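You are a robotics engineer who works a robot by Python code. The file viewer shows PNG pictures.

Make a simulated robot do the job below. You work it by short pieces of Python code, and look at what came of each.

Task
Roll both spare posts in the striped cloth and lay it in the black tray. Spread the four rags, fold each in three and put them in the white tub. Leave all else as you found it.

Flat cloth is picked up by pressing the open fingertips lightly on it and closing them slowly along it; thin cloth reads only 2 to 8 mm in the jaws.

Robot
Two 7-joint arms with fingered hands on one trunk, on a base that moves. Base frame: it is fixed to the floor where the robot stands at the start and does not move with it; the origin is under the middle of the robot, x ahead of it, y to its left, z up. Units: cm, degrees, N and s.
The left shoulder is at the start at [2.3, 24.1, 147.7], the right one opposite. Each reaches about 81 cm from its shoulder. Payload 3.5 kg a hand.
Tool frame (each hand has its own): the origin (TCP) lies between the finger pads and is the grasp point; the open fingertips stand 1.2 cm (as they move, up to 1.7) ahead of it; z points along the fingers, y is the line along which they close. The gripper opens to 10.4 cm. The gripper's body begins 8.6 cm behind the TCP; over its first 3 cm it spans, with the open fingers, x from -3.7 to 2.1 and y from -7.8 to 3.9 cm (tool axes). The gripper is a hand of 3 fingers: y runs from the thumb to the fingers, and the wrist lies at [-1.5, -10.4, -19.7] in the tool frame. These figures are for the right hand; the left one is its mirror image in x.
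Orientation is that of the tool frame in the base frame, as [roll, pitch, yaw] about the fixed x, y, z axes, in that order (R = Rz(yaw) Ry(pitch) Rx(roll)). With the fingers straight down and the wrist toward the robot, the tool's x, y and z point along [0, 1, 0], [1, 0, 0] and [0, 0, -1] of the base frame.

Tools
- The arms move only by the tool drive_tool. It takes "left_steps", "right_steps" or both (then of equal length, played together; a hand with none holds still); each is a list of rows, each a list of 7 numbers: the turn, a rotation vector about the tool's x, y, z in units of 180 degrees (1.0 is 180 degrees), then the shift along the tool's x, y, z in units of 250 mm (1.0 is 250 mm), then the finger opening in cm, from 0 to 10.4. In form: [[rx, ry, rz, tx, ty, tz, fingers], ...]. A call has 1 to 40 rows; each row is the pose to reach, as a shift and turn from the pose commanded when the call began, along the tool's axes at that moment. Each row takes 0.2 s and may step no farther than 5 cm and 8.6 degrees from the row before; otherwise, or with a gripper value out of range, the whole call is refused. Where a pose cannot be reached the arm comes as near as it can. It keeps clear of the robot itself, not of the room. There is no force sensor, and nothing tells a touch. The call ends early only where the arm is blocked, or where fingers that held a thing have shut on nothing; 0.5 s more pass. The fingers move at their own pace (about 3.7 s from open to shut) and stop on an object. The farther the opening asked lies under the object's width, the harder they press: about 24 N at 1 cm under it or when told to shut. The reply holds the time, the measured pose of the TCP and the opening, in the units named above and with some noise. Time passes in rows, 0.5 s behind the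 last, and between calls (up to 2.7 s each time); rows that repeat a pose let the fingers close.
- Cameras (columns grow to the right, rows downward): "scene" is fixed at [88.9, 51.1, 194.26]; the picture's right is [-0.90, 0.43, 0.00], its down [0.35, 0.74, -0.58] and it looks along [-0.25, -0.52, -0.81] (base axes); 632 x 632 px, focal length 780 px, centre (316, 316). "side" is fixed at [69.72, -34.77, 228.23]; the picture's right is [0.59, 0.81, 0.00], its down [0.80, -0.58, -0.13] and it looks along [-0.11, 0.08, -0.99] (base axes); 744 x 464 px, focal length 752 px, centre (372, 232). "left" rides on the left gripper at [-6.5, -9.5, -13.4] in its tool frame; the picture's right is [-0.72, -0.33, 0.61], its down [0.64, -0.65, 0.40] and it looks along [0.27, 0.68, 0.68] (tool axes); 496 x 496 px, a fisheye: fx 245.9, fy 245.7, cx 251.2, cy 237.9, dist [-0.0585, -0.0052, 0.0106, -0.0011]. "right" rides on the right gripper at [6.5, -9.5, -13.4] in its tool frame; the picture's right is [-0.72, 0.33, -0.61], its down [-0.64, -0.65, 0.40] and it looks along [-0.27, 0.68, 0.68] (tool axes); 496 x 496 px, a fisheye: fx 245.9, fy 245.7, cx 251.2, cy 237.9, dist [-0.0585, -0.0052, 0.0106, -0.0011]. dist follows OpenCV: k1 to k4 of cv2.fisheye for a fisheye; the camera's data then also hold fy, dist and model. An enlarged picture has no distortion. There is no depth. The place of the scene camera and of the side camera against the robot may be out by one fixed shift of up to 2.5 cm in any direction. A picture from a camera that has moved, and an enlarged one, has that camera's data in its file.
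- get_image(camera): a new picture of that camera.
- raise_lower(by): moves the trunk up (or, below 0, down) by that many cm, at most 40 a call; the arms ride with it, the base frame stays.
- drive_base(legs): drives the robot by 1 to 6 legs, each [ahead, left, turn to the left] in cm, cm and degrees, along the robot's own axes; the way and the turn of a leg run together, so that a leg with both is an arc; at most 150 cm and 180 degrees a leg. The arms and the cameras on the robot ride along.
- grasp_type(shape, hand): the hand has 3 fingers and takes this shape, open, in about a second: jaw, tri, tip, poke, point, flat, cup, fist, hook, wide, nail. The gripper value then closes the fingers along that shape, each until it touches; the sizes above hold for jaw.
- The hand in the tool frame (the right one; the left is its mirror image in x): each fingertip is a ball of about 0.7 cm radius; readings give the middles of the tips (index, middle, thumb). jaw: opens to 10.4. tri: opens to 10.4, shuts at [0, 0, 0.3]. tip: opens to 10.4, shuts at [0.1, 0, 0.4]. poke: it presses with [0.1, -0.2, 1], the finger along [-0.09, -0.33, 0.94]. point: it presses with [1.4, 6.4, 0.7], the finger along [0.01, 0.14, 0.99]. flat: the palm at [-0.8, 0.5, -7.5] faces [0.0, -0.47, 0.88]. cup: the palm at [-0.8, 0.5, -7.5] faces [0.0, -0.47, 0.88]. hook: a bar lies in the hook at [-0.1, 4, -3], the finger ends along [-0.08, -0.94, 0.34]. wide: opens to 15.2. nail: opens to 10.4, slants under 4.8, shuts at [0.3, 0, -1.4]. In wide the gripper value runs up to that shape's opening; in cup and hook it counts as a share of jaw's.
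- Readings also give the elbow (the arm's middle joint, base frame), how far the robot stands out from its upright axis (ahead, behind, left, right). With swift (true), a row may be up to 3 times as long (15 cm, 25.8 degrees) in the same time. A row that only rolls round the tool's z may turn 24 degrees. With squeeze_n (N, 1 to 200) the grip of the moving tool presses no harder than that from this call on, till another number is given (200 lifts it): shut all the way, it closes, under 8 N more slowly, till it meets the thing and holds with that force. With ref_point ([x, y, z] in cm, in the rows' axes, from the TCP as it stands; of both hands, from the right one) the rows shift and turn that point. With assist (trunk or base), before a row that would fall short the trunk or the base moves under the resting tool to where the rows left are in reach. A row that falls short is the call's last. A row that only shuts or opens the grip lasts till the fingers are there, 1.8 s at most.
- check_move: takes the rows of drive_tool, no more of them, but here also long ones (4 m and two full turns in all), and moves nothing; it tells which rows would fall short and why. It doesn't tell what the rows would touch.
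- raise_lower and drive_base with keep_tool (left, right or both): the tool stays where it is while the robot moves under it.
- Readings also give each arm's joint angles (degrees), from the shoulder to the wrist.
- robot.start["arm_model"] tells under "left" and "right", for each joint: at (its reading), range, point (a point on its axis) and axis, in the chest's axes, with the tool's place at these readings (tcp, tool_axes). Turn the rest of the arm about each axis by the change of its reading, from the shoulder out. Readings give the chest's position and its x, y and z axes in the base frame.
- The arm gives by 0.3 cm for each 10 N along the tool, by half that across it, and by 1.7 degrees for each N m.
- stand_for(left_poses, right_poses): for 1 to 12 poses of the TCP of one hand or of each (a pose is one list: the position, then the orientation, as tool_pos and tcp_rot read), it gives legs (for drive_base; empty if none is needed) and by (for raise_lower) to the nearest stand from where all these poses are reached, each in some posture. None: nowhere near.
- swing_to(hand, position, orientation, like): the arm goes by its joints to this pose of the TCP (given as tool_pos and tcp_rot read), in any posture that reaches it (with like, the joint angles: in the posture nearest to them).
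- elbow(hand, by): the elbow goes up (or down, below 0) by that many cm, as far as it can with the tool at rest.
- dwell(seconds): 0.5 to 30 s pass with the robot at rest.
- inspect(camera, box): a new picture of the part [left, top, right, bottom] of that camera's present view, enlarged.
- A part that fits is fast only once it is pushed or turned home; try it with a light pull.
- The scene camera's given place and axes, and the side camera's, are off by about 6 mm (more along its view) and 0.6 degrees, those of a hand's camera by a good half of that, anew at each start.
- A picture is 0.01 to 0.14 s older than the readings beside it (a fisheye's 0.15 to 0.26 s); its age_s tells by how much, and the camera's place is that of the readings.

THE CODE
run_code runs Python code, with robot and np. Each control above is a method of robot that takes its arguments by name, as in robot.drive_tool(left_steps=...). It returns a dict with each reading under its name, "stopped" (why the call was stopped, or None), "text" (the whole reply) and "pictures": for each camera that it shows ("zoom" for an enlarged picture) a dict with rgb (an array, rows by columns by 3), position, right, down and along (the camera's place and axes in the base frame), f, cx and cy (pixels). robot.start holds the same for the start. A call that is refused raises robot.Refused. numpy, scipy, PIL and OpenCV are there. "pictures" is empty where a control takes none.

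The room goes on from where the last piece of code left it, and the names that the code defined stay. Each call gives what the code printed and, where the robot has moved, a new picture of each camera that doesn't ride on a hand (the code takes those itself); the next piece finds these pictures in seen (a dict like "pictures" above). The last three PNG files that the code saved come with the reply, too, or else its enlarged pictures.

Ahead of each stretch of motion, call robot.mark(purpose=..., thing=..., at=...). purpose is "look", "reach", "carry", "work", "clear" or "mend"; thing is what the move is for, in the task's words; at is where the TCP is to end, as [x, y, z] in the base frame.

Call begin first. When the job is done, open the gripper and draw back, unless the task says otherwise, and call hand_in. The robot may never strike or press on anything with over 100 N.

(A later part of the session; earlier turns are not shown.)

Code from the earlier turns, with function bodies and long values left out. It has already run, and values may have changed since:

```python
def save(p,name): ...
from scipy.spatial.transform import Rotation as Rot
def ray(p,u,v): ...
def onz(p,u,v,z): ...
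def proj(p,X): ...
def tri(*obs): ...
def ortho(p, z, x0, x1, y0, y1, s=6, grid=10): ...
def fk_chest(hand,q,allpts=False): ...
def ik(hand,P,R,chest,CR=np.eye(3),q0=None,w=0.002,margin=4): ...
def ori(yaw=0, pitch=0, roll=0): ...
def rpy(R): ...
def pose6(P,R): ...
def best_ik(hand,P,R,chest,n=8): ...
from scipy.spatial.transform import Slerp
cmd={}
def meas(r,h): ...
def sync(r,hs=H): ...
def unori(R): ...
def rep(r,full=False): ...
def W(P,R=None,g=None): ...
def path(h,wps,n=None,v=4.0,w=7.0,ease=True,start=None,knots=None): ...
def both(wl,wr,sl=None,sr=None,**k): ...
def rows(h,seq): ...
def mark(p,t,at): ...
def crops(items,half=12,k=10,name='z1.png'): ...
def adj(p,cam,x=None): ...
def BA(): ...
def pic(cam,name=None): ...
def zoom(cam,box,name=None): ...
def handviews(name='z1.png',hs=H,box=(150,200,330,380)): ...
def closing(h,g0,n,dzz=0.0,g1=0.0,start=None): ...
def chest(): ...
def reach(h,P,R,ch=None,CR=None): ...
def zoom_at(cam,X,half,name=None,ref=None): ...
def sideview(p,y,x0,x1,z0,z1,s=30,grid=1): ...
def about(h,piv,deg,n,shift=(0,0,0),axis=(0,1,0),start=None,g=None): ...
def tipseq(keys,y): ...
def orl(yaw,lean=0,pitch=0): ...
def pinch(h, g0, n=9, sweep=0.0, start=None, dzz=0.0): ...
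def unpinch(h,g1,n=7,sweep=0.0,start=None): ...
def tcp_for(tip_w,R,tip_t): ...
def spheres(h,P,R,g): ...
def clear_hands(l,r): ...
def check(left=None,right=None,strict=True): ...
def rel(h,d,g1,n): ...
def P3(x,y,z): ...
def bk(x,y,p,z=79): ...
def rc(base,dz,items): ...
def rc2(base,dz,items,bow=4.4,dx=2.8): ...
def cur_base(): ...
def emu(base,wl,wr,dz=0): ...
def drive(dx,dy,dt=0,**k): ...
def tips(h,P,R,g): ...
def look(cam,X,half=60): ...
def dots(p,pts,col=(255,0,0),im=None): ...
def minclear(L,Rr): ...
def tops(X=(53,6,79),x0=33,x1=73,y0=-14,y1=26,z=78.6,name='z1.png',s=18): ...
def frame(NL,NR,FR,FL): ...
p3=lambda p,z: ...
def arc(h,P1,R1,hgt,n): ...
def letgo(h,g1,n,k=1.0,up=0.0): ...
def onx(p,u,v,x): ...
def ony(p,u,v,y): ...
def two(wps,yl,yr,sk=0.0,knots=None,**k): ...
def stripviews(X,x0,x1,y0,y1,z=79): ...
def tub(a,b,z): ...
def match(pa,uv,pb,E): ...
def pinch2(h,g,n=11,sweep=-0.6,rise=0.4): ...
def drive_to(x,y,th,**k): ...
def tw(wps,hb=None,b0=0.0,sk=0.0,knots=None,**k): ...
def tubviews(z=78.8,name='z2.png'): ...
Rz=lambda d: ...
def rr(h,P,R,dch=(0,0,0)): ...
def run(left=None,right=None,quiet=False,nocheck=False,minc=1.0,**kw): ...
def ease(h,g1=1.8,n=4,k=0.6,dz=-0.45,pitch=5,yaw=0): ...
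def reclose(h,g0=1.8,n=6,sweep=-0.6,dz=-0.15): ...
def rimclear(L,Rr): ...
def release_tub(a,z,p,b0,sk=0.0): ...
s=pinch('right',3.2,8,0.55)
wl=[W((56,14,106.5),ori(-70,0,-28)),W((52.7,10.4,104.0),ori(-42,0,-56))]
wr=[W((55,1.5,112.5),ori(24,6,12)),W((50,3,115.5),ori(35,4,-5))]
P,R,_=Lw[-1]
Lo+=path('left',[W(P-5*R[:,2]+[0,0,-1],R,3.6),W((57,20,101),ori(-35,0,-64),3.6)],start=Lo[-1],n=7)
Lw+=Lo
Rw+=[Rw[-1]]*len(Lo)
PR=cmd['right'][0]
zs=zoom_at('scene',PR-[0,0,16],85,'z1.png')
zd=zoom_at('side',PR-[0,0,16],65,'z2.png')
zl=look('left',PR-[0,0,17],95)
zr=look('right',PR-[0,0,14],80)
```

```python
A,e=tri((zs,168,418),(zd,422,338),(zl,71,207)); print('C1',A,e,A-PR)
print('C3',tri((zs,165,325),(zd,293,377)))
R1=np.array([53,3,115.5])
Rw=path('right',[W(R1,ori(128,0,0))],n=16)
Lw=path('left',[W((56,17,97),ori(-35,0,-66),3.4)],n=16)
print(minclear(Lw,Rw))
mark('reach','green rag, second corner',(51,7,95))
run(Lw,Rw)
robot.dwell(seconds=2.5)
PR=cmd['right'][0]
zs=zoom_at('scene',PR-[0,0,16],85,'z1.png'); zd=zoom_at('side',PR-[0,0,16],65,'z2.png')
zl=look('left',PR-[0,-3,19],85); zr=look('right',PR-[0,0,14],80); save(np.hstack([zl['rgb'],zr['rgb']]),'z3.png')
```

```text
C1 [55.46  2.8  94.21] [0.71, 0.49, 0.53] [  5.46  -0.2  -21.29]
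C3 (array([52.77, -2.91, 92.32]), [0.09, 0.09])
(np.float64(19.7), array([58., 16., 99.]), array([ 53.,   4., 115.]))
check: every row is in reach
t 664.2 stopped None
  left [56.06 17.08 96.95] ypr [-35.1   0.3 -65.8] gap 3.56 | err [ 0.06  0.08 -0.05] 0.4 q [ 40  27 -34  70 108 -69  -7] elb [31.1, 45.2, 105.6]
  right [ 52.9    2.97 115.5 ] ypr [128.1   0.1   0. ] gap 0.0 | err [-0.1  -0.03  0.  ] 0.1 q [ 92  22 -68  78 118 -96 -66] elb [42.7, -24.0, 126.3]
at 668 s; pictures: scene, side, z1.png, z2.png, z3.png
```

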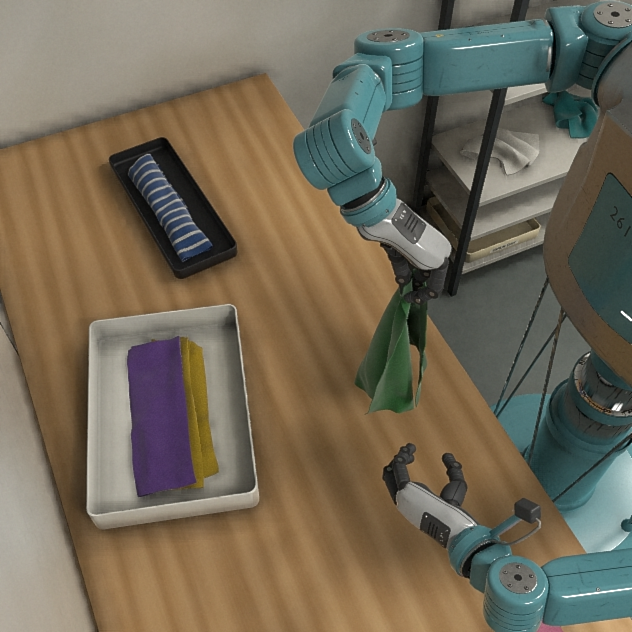

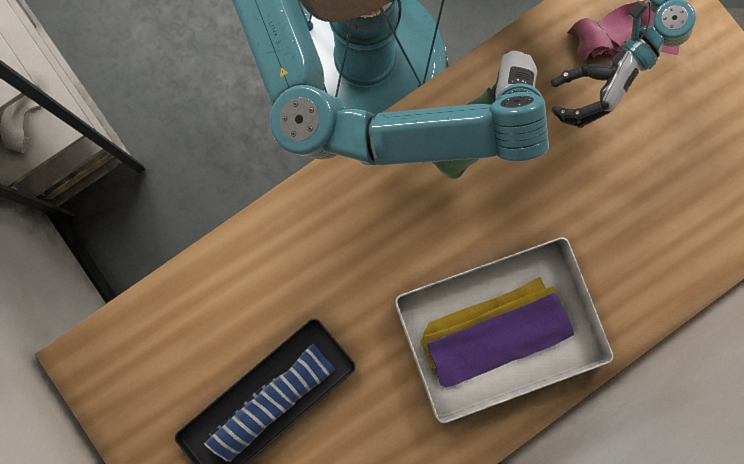

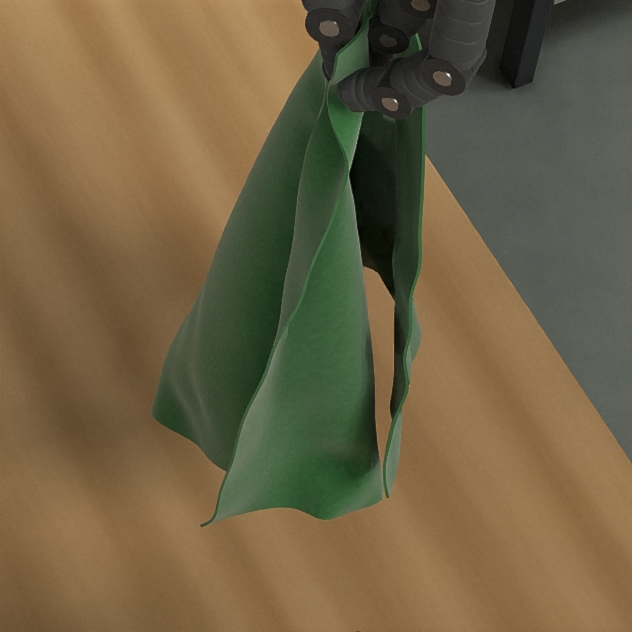

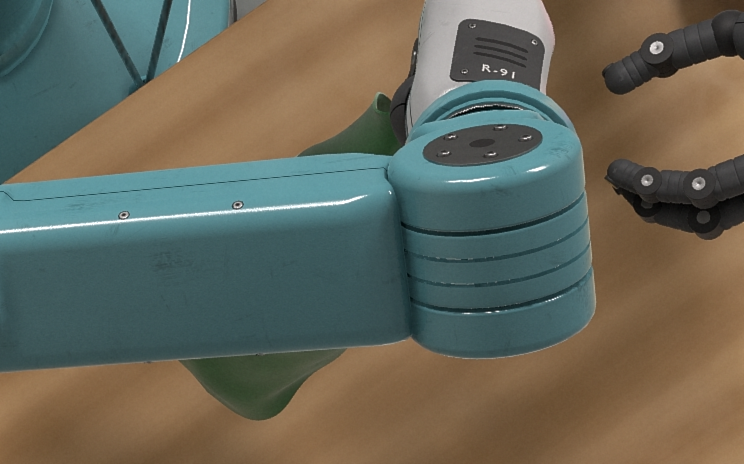

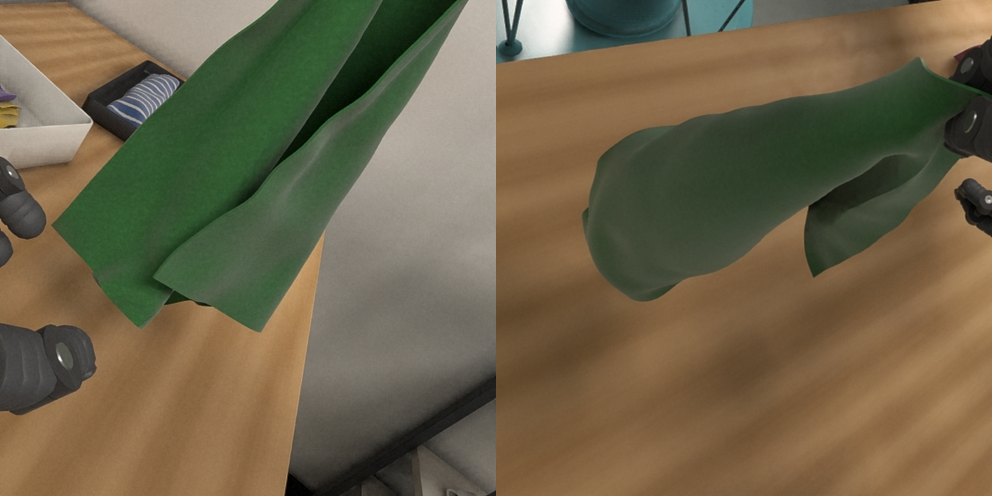

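```python
A,e=tri((zs,388,497),(zl,153,276)); print('C1',A,e,np.linalg.norm(A-PR))
print('C3',tri((zs,201,525),(zl,52,226),(zr,317,277)))
Eu=[(388,497),(385,470),(391,430),(403,390),(409,350),(412,300),(421,240),(423,150)]
up=[match(zl,uv,zs,Eu) for uv in [(175,253),(200,234),(235,208),(270,178),(320,128),(380,75)]]
for x in up: print('up',x)
El=[(388,497),(391,470),(393,415),(395,350),(395,300),(380,272),(364,266)]
for uv in [(185,295),(215,307),(261,331)]: print('low',match(zl,uv,zs,El))
print('fold',tri((zs,383,497),(zl,141,327)),tri((zs,325,519),(zl,93,277)))
```

```text
C1 [52.88  9.01 94.87] [0.2, 0.2] 21.48770518870914
C3 (array([58.99,  5.09, 90.83]), [0.43, 0.13, 0.39])
up (array([52.94,  8.94, 96.36]), [0.01, 0.01])
up (array([52.6 ,  8.23, 97.47]), [0.0, 0.0])
up (array([52.14,  7.7 , 99.18]), [0.01, 0.01])
up (array([ 51.83,   7.36, 100.99]), [0.0, 0.0])
up (array([ 51.58,   6.74, 103.58]), [0.01, 0.01])
up (array([ 51.11,   5.82, 106.19]), [0.0, 0.0])
low (array([51.28,  7.  , 93.73]), [0.0, 0.0])
low (array([49.46,  4.21, 92.54]), [0.0, 0.0])
low (array([45.14, -3.58, 88.49]), [0.04, 0.04])
fold (array([51.65,  7.25, 90.89]), [0.27, 0.27]) (array([54.85,  7.81, 92.06]), [0.5, 0.5])
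at 668 s; pictures: none, as the robot has not moved
```

```python
Rg=ori(-38,0,-68); n_=Rg[:,1]; a_=Rg[:,2]
G=np.array([51.65,7.35,96.1]); Pg=G-1.1*n_
s=path('left',[W(Pg-5.0*a_+0.4*n_,Rg,3.2),W(Pg-2.5*a_+0.3*n_,Rg,3.2),W(Pg,Rg,3.2)],knots=[2.6,1.5,1.6],n=9)
mark('reach','green rag, second corner',Pg)
run(left=s)
zs=zoom_at('scene',G+[0,0,1],45,'z1.png'); zl=look('left',G,60); save(zl,'z3.png')
```

```text
check: every row is in reach
t 670.1 stopped None
  left [50.75  8.11 96.09] ypr [-37.8   0.2 -67.6] gap 3.35 | err [-0.03  0.08 -0.01] 0.5 q [ 35  23 -40  82 103 -59   0] elb [29.5, 42.9, 103.1]
  right [ 52.9    2.97 115.5 ] ypr [128.  -0.   0.] gap 0.0 | err [-0.1  -0.03  0.  ] 0.0 q [ 92  22 -69  78 119 -96 -66] elb [42.7, -24.1, 126.6]
at 671 s; pictures: scene, side, z1.png, z3.png
```

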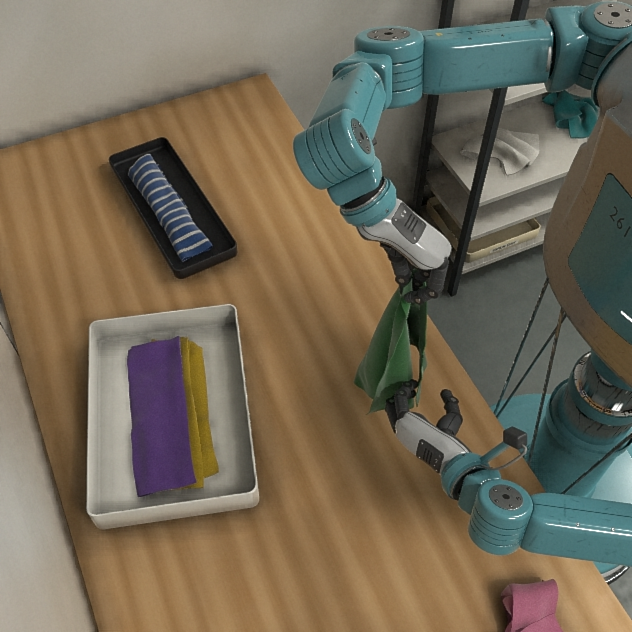

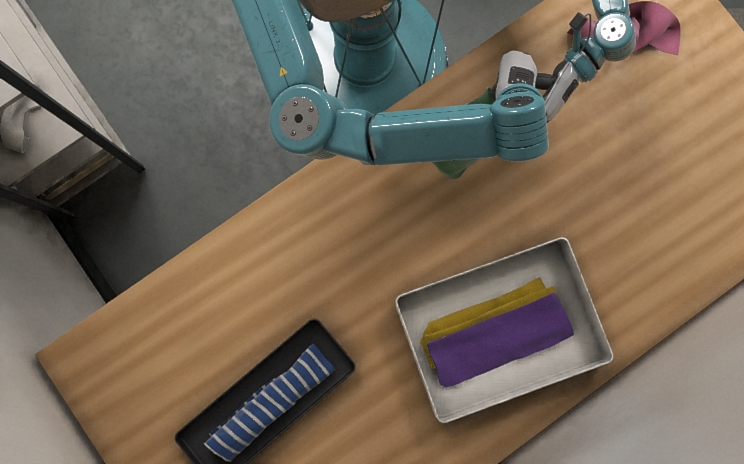

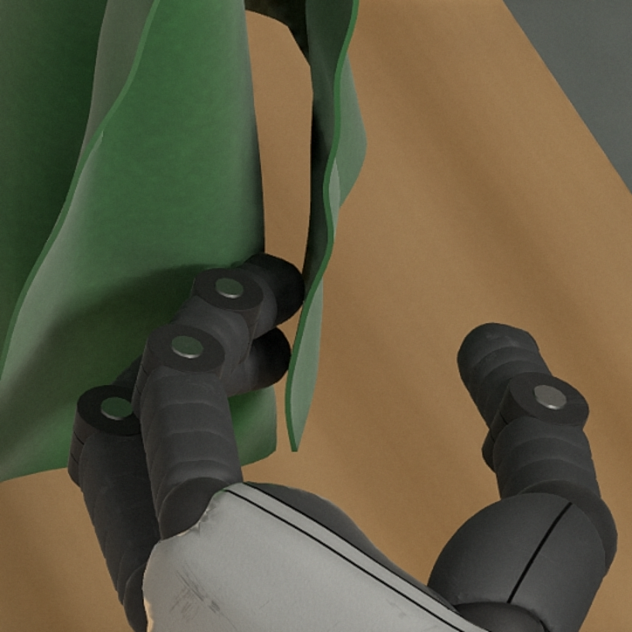

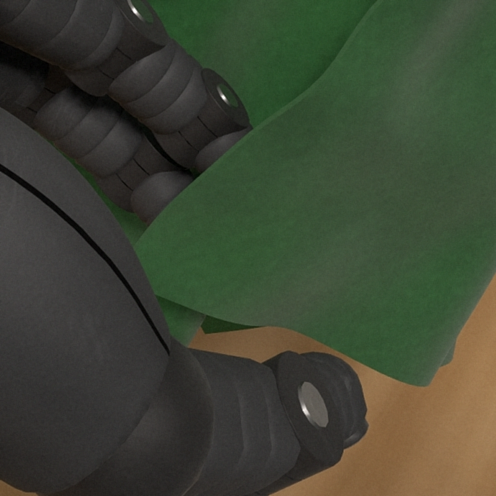

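```python
s=pinch('left',3.2,8,0.8)
run(left=s,squeeze_n=20)
zl=look('left',cmd['left'][0],50); save(zl,'z3.png')
wl=[W((56,14.5,99),ori(-25,2,-50)),W((65.5,19.6,107.5),ori(-8,12,-15))]
wr=[W((57,0.3,114),ori(72,4,4)),W((65.5,-2.4,107.5),ori(8,12,15))]
Lw,Rw=both(wl,wr,knots=[1,1.1],n=20)
print([round(float(np.linalg.norm(a[0]-b[0])),1) for a,b in zip(Lw,Rw)],minclear(Lw,Rw)); check(Lw,Rw)
```

```text
check: every row is in reach
t 672.7 stopped None
  left [51.87  7.37 96.05] ypr [-37.8   0.2 -67.7] gap 0.0 | err [ 0.08  0.13 -0.05] 0.4 q [ 37  21 -41  78 103 -60  -1] elb [30.5, 41.8, 103.4]
  right [ 52.91   2.97 115.5 ] ypr [128.  -0.   0.] gap 0.0 | err [-0.09 -0.03  0.  ] 0.0 q [ 92  22 -69  78 119 -96 -66] elb [42.7, -24.1, 126.6]
[20.0, 20.1, 20.2, 20.3, 20.4, 20.4, 20.5, 20.5, 20.6, 20.7, 20.7, 20.7, 20.6, 20.6, 20.7, 20.8, 21.0, 21.3, 21.6, 22.0] (np.float64(15.6), array([ 52.,  18., 121.]), array([ 52.,  -1., 121.]))
check: every row is in reach
at 674 s; pictures: scene, side, z3.png
```

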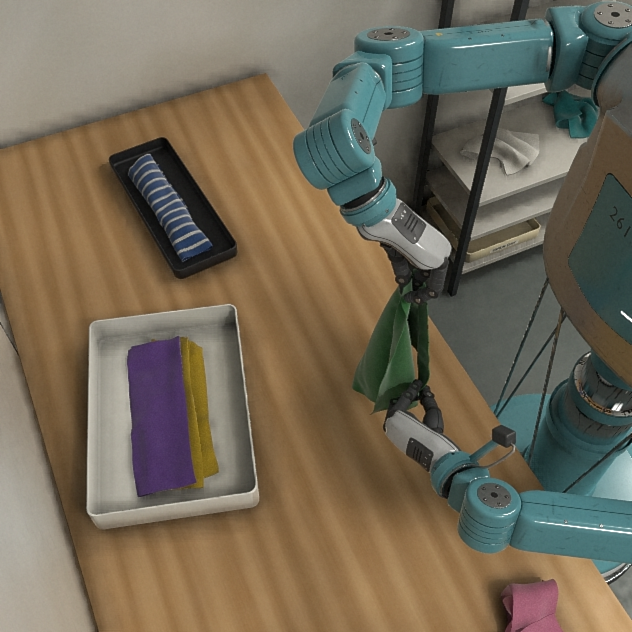

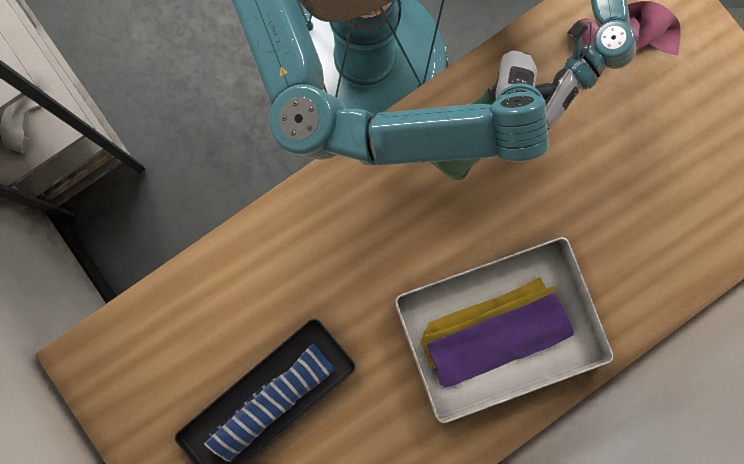

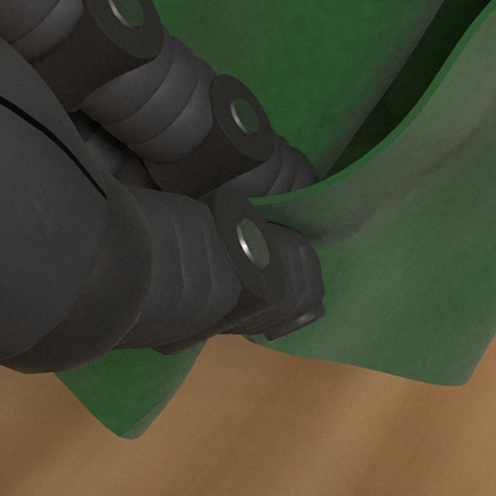

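```python
mark('work','spread the green rag',Rw[-1][0])
run(Lw,Rw)
zs=zoom_at('scene',[66,8,94],115,'z1.png'); zd=zoom_at('side',[66,8,94],80,'z2.png')
zl=pic('left'); zr=pic('right'); save(np.hstack([zl['rgb'],zr['rgb']]),'z3.png')
```

```text
check: every row is in reach
t 678.9 stopped None
  left [ 65.54  19.7  107.49] ypr [ -8.1  12.1 -14.9] gap 0.0 | err [ 0.04  0.1  -0.01] 0.1 q [ 58  33 -48 106  39 -71  49] elb [35.7, 47.8, 112.7]
  right [ 65.47  -2.39 107.5 ] ypr [ 8.1 12.  15.2] gap 0.0 | err [-0.03  0.01  0.  ] 0.3 q [ 80  44 -77 107  46 -57  67] elb [36.8, -34.0, 121.3]
at 681 s; pictures: scene, side, z1.png, z2.png, z3.png
```

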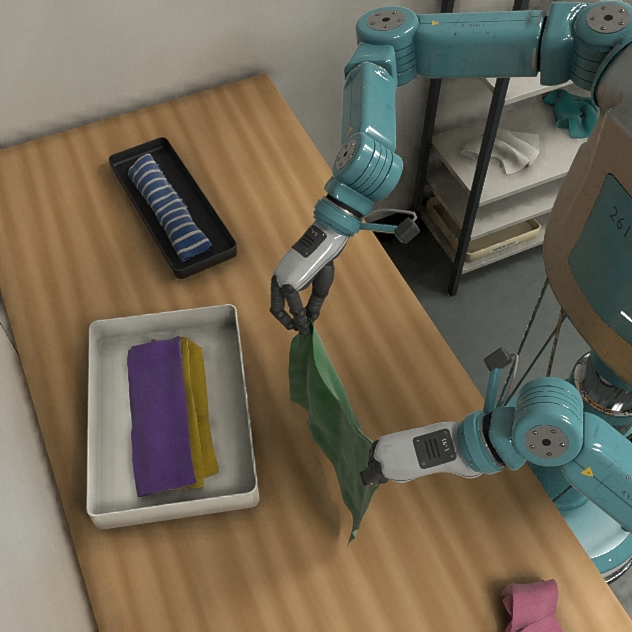

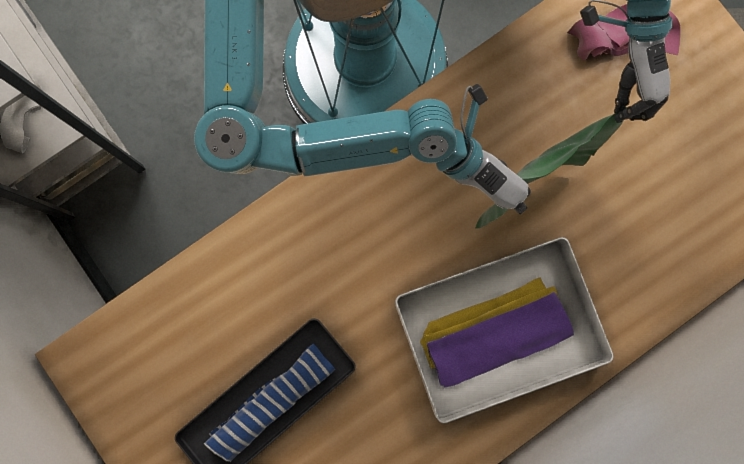

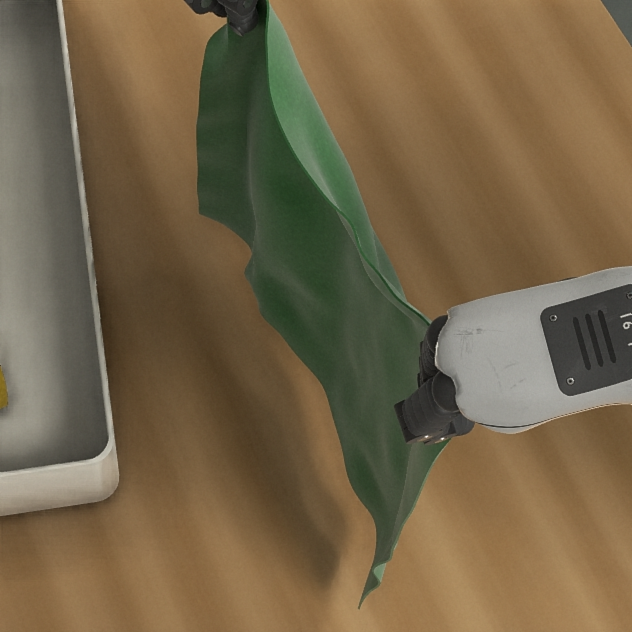

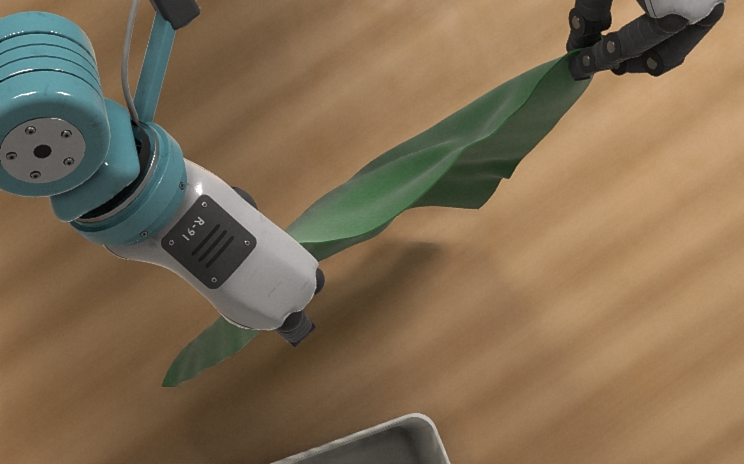

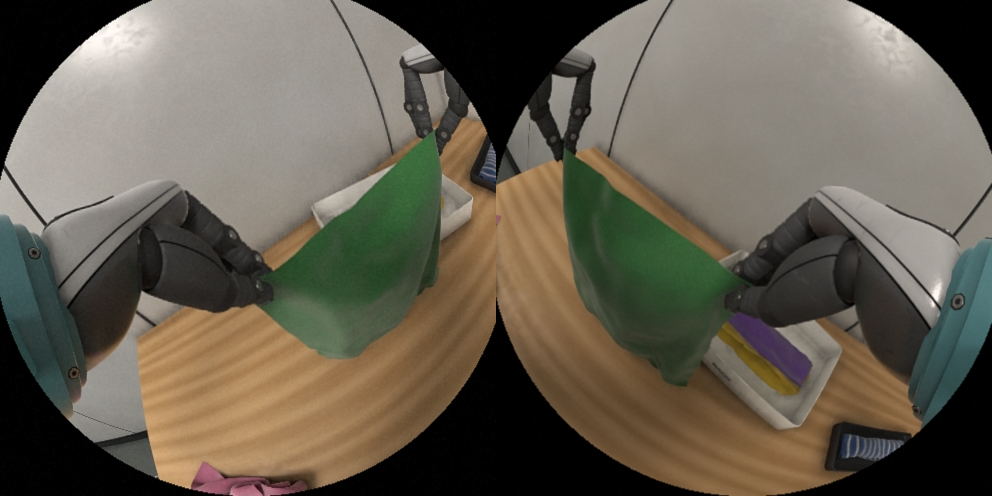

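```python
print('BL',tri((zs,360,607),(zd,511,178))); print('BR',tri((zs,199,213),(zd,162,385)))
print(match(zs,(345,470),zd,[(405,210),(440,206),(478,208),(500,180)]),match(zs,(325,385),zd,[(330,255),(380,230),(405,210),(440,206),(478,208)]))
```

```text
BL (array([68.7 , 20.22, 85.88]), [0.46, 0.46])
BR (array([66.06, -6.06, 82.01]), [0.45, 0.45])
(array([67.32, 14.46, 89.38]), [0.0, 0.0]) (array([65.61,  8.75, 86.73]), [0.0, 0.0])
at 681 s; pictures: none, as the robot has not moved
```

```python
print(tri((zs,360,607),(zd,478,208)), tri((zs,385,570),(zd,511,178)))
zs=zoom_at('scene',[68,19,85],40,'z1.png'); zd=zoom_at('side',[68,17,85],30,'z2.png'); zr=look('right',(67,19,86),50); save(zr,'z3.png')
```

```text
(array([68.45, 18.89, 81.7 ]), [0.09, 0.09]) (array([67.94, 19.56, 88.21]), [0.35, 0.35])
at 681 s; pictures: z1.png, z2.png, z3.png
```

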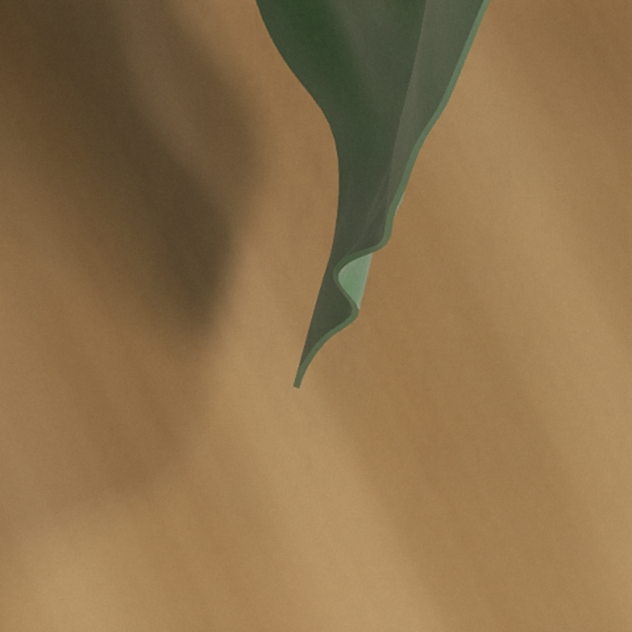

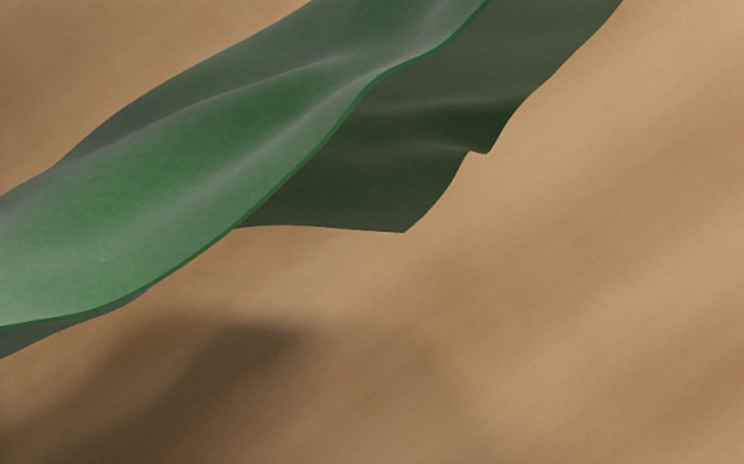

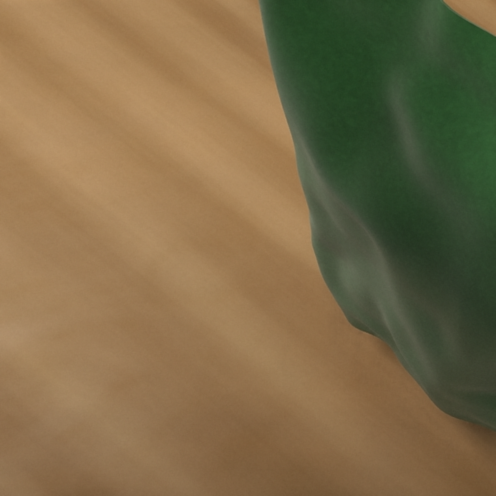

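```python
def lay(wps,yl,yr,yaw=(-8,8),knots=None,n=None):
    return both([W((x,yl+dy,z),ori(yaw[0],p,-r)) for x,z,p,r,dy in wps],[W((x,yr-dy,z),ori(yaw[1],p,r)) for x,z,p,r,dy in wps],knots=knots,n=n)
Lw,Rw=lay([(64,104.2,12,14,0.1),(58.5,101,12,12,0.2),(50.5,92,12,8,0.3),(44.3,83,12,4,0.4),(42.6,80.6,12,2,0.45)],19.6,-2.4,yaw=(-12,12),knots=[1.2,1.8,3,2.8,1.3],n=20)
print(minclear(Lw,Rw))
mark('work','spread the green rag',Rw[-1][0])
run(Lw,Rw)
a,b=tops(X=(53,8,79),y0=-12,y1=28)
zl=pic('left'); zr=pic('right'); save(np.hstack([zl['rgb'],zr['rgb']]),'z3.png')
```

```text
(np.float64(11.6), array([29., 16., 93.]), array([29.,  1., 93.]))
check: every row is in reach
t 685.6 stopped None
  left [42.61 20.14 80.6 ] ypr [-11.7  12.   -2. ] gap 0.0 | err [0.01 0.09 0.  ] 0.3 q [ 11  40 -64 121 -22 -60  70] elb [17.4, 50.2, 102.2]
  right [42.62 -2.9  80.59] ypr [12.2 12.3  1.9] gap 0.0 | err [ 0.02 -0.05 -0.01] 0.3 q [ 38  45 -96 121 -22 -68  93] elb [26.4, -34.3, 106.9]
at 686 s; pictures: scene, side, z1.png, z3.png
```

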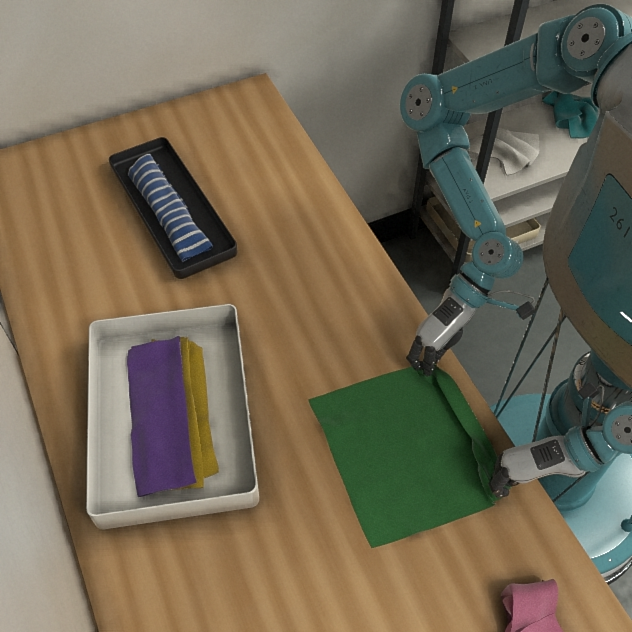

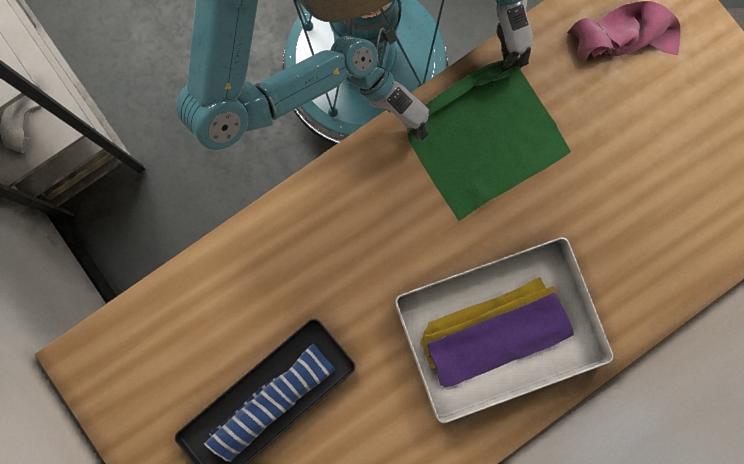

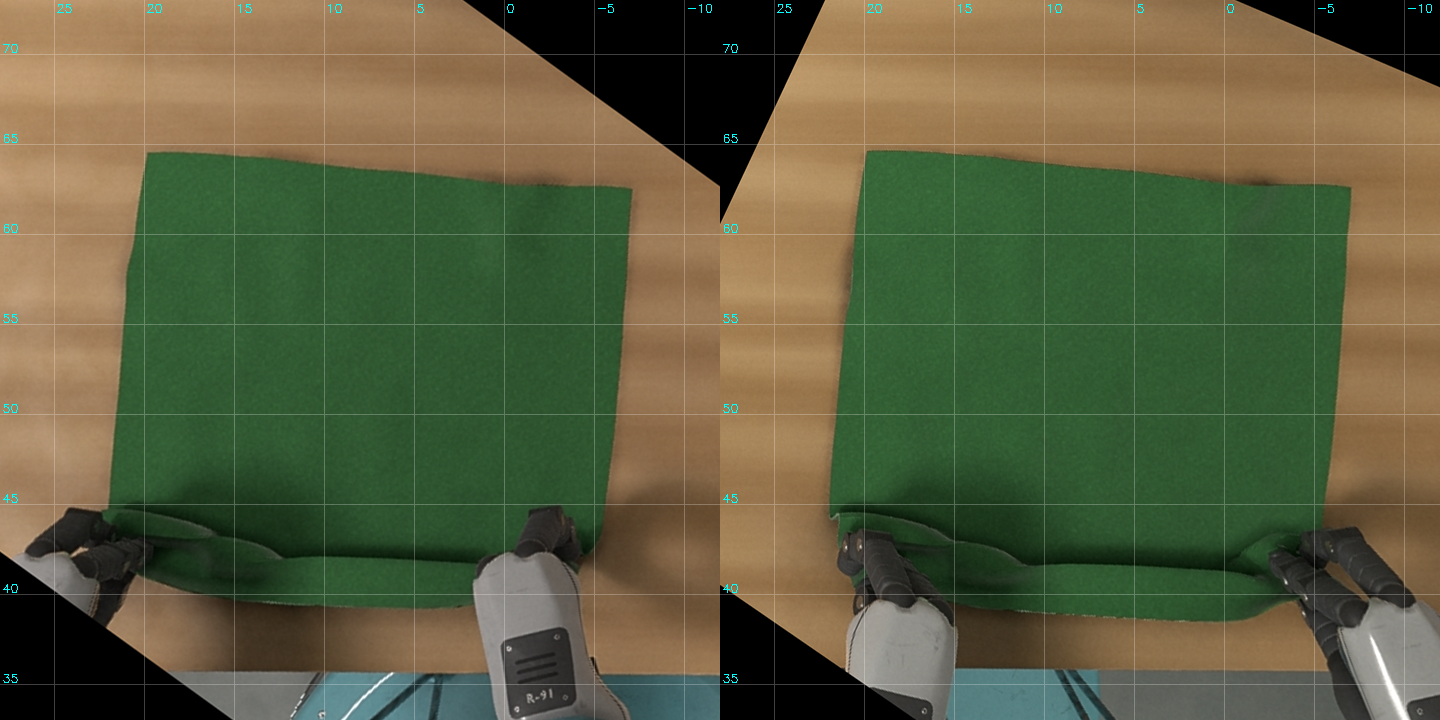

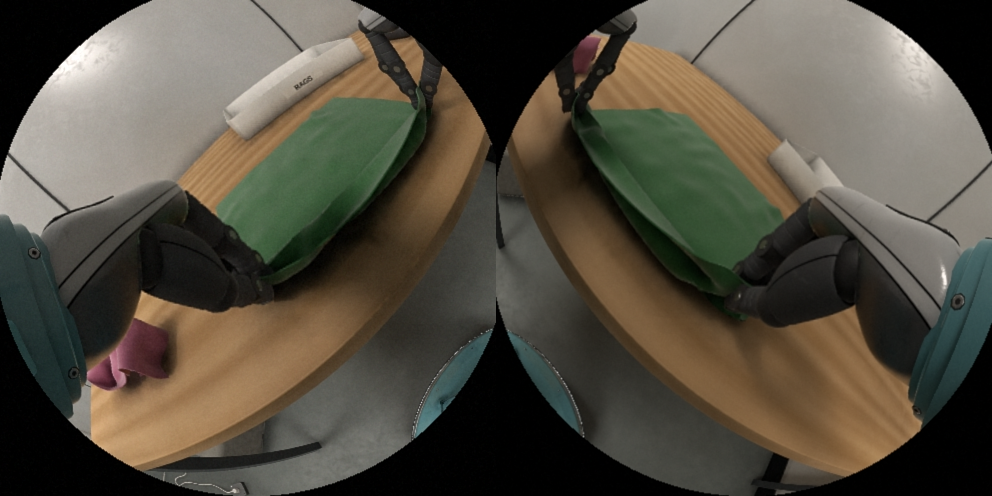

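```python
zs=zoom_at('scene',[42,9,80],85,'z1.png'); zd=zoom_at('side',[42,9,80],55,'z2.png')
zl=look('left',(42,10,80),90); zr=look('right',(42,7,80),90); save(np.hstack([zl['rgb'],zr['rgb']]),'z3.png')
```

```text
at 686 s; pictures: z1.png, z2.png, z3.png
```

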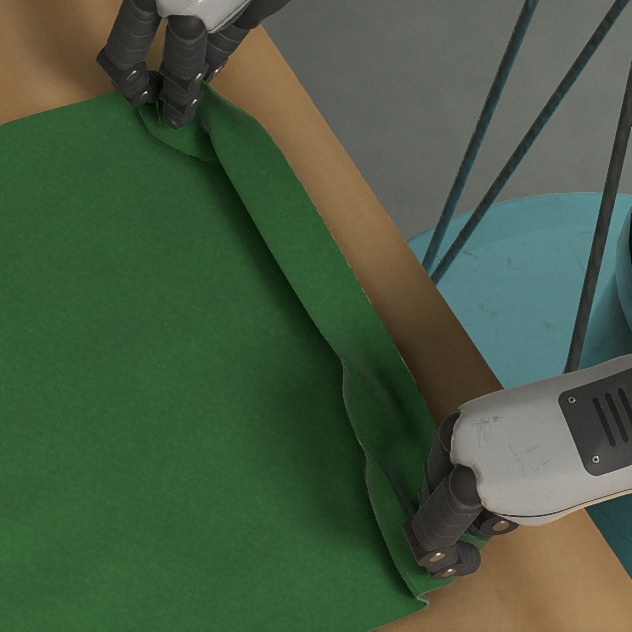

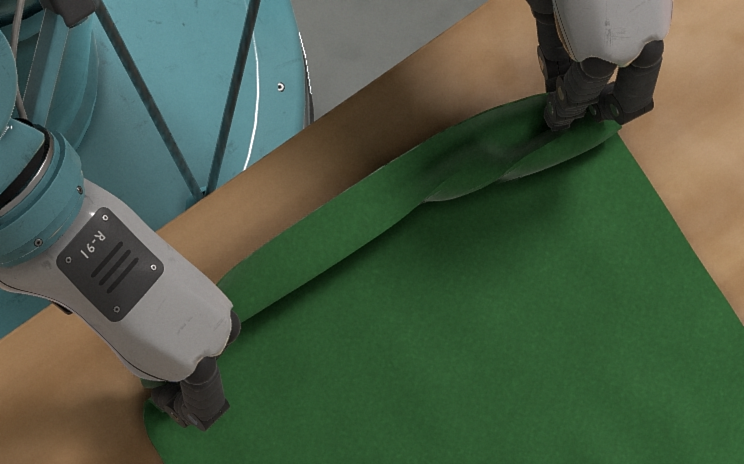

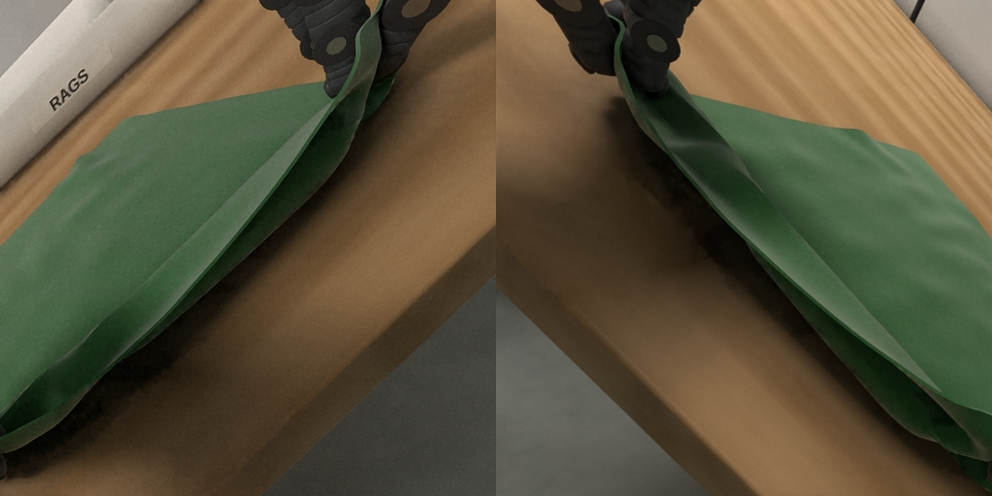

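```python
L1,R1=lay([(51,90.5,12,3,0.45),(61,102.5,12,3,0.45),(66,106.3,13,3,0.45),(70.8,106,15,3,0.45)],19.6,-2.4,yaw=(-8,8),knots=[3,3.6,1.7,1.5],n=15)
L2,R2=both([W((x,20.05,z),ori(-6,p,-2)) for x,z,p in [(68.6,103.8,16),(64,101.2,18),(54.5,91.5,22),(47,83.8,25),(43.6,80.8,25)]],[W((x-1,-2.85,z),ori(6,p,2)) for x,z,p in [(68.6,103.8,16),(64,101.2,18),(54.5,91.5,22),(47.5,83.8,25),(44.6,80.8,25)]],sl=L1[-1],sr=R1[-1],knots=[1.2,1.6,3.4,2.8,1.6],n=20)
print(minclear(L1+L2,R1+R2)); check(L1+L2,R1+R2,strict=False)
```

```text
(np.float64(8.9), array([ 54.,  15., 115.]), array([ 53.,   2., 115.]))
check: every row is in reach
at 686 s; pictures: scene, side
```

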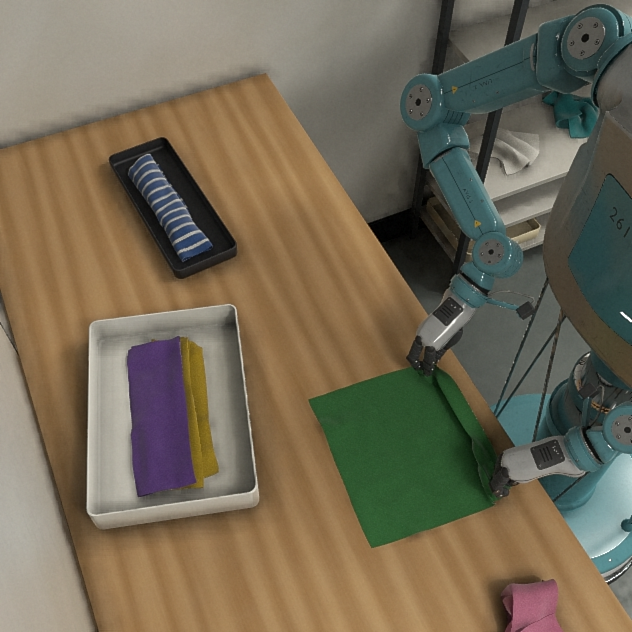

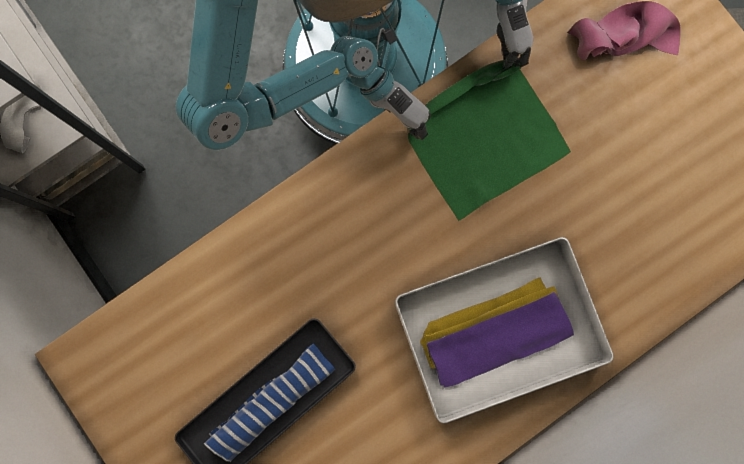

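```python
mark('mend','green rag, pleated edge',R2[-1][0])
run(L1+[L1[-1]]*2+L2,R1+[R1[-1]]*2+R2)
a,b=tops(X=(53,8,79),y0=-12,y1=28)
zl=pic('left'); zr=pic('right'); save(np.hstack([zl['rgb'],zr['rgb']]),'z3.png')
```

```text
check: every row is in reach
t 693.6 stopped None
  left [43.63 20.12 80.73] ypr [-6.1 25.1 -2.1] gap 0.0 | err [ 0.03  0.07 -0.07] 0.2 q [  4  36 -64 115 -47 -58  84] elb [14.4, 48.7, 100.8]
  right [43.6  -2.88 80.8 ] ypr [ 5.9 24.8  2. ] gap 0.0 | err [-0.   -0.03  0.  ] 0.3 q [ 32  41 -98 116 -41 -76 103] elb [24.9, -32.8, 104.71]
at 694 s; pictures: scene, side, z1.png, z3.png
```

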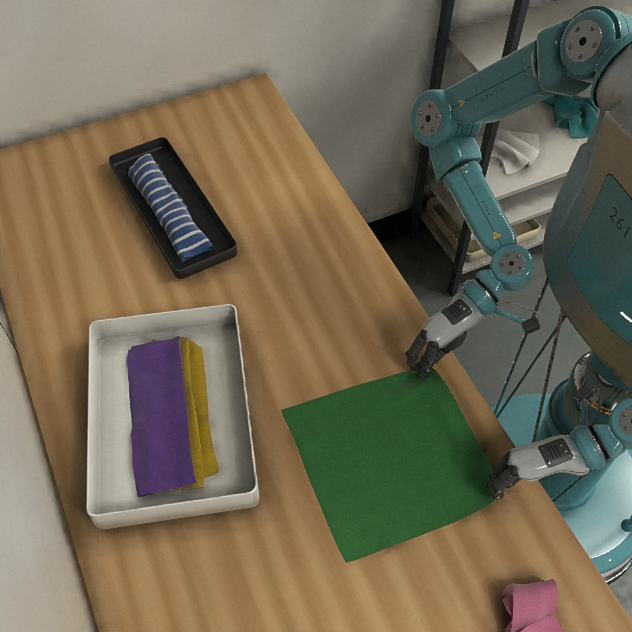

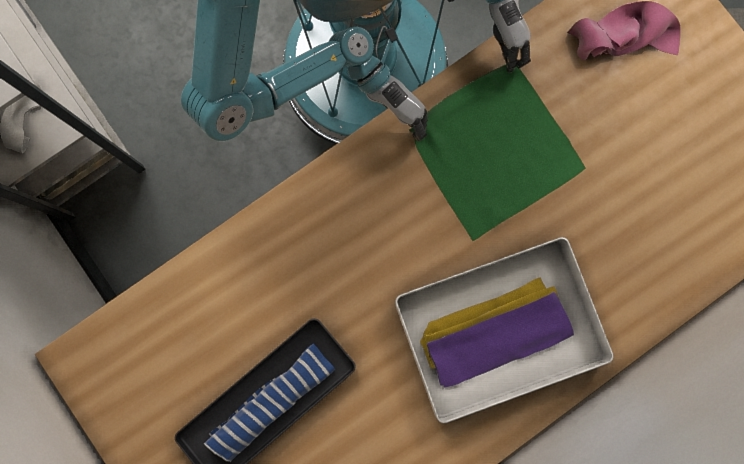

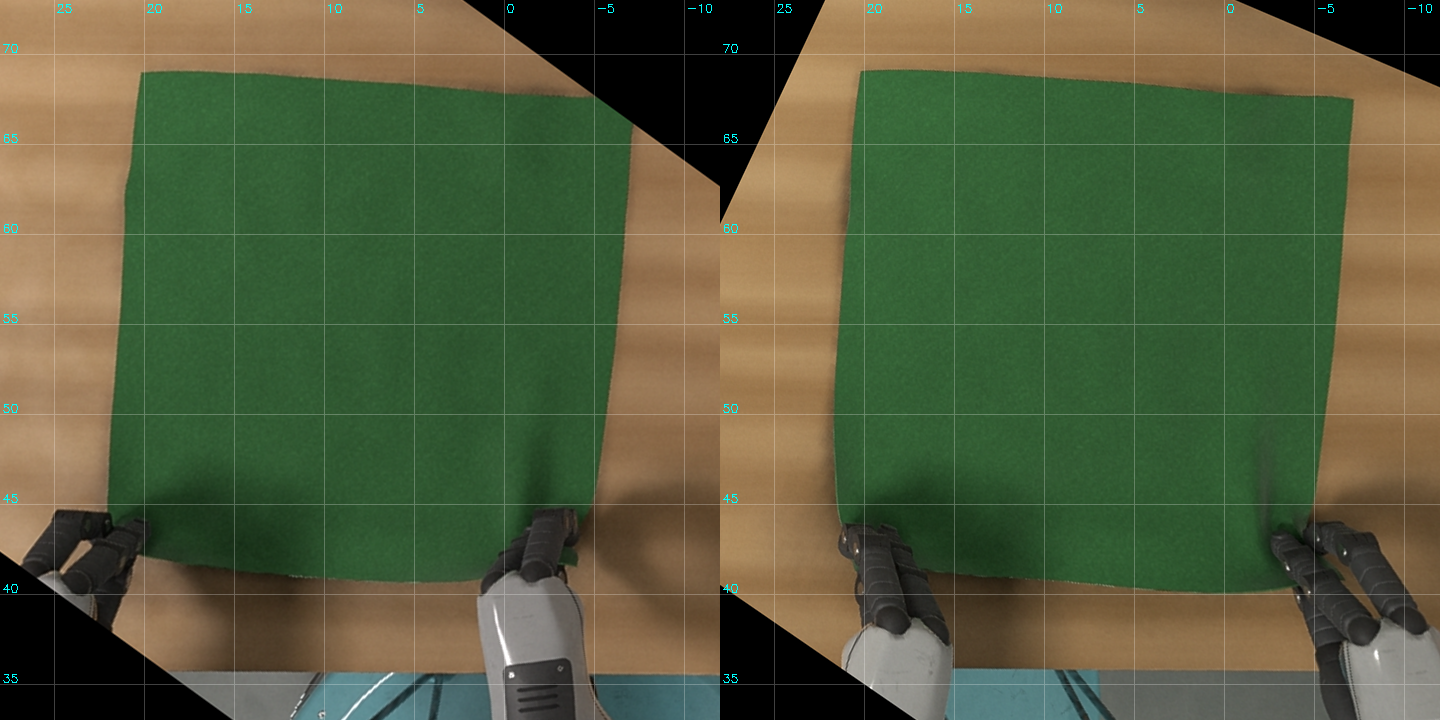

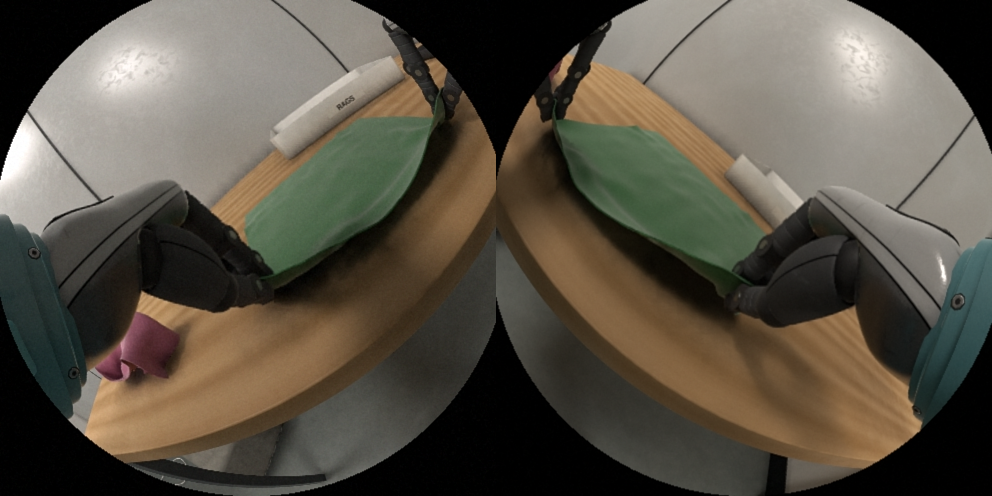

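```python
def rel_wall(h,yaw,n=6):
    P,R,_=cmd[h]; S=Slerp([0,1],Rot.from_matrix([R,ori(yaw,12)]))
    return [(P+[-0.9*u,0,0.3*u],S(u).as_matrix(),3.6*u) for u in np.arange(1,n+1)/n]
l1=rel_wall('left',-5); r1=rel_wall('right',3)
gl=(np.array([59.85,18.9,79.0]),ori(-3.4),4.4); gr=(np.array([58.5,-4.5,79.0]),ori(-3.4),4.4)
Lw,Rw=both([W(l1[-1][0]+[-1,0,4],ori(-4,8),4.0),W((52,21,88),ori(-3.4,3),4.4),W(gl[0]+[0,1,7],gl[1],4.4)],[W(r1[-1][0]+[-1,0,4],ori(0,8),4.0),W((51,-5,88),ori(-3.4,3),4.4),W(gr[0]+[0,-1,7],gr[1],4.4)],sl=l1[-1],sr=r1[-1],knots=[1.6,3,2.4],n=11)
mark('reach','green rag, fold line',gl[0])
run(l1+Lw,r1+Rw)
a,b=tops(X=(53,8,79),y0=-12,y1=28)
```

```text
check: every row is in reach
t 697.5 stopped None
  left [59.83 20.03 85.94] ypr [-3.5  0.1  0.1] gap 4.38 | err [-0.02  0.13 -0.06] 0.2 q [ 37  22 -51  96  12 -74  48] elb [30.2, 42.3, 103.3]
  right [58.46 -5.49 86.03] ypr [-3.2 -0.  -0.1] gap 4.42 | err [-0.04  0.01  0.03] 0.2 q [ 54  35 -77 102  20 -73  75] elb [34.0, -30.3, 109.9]
at 698 s; pictures: scene, side, z1.png
```

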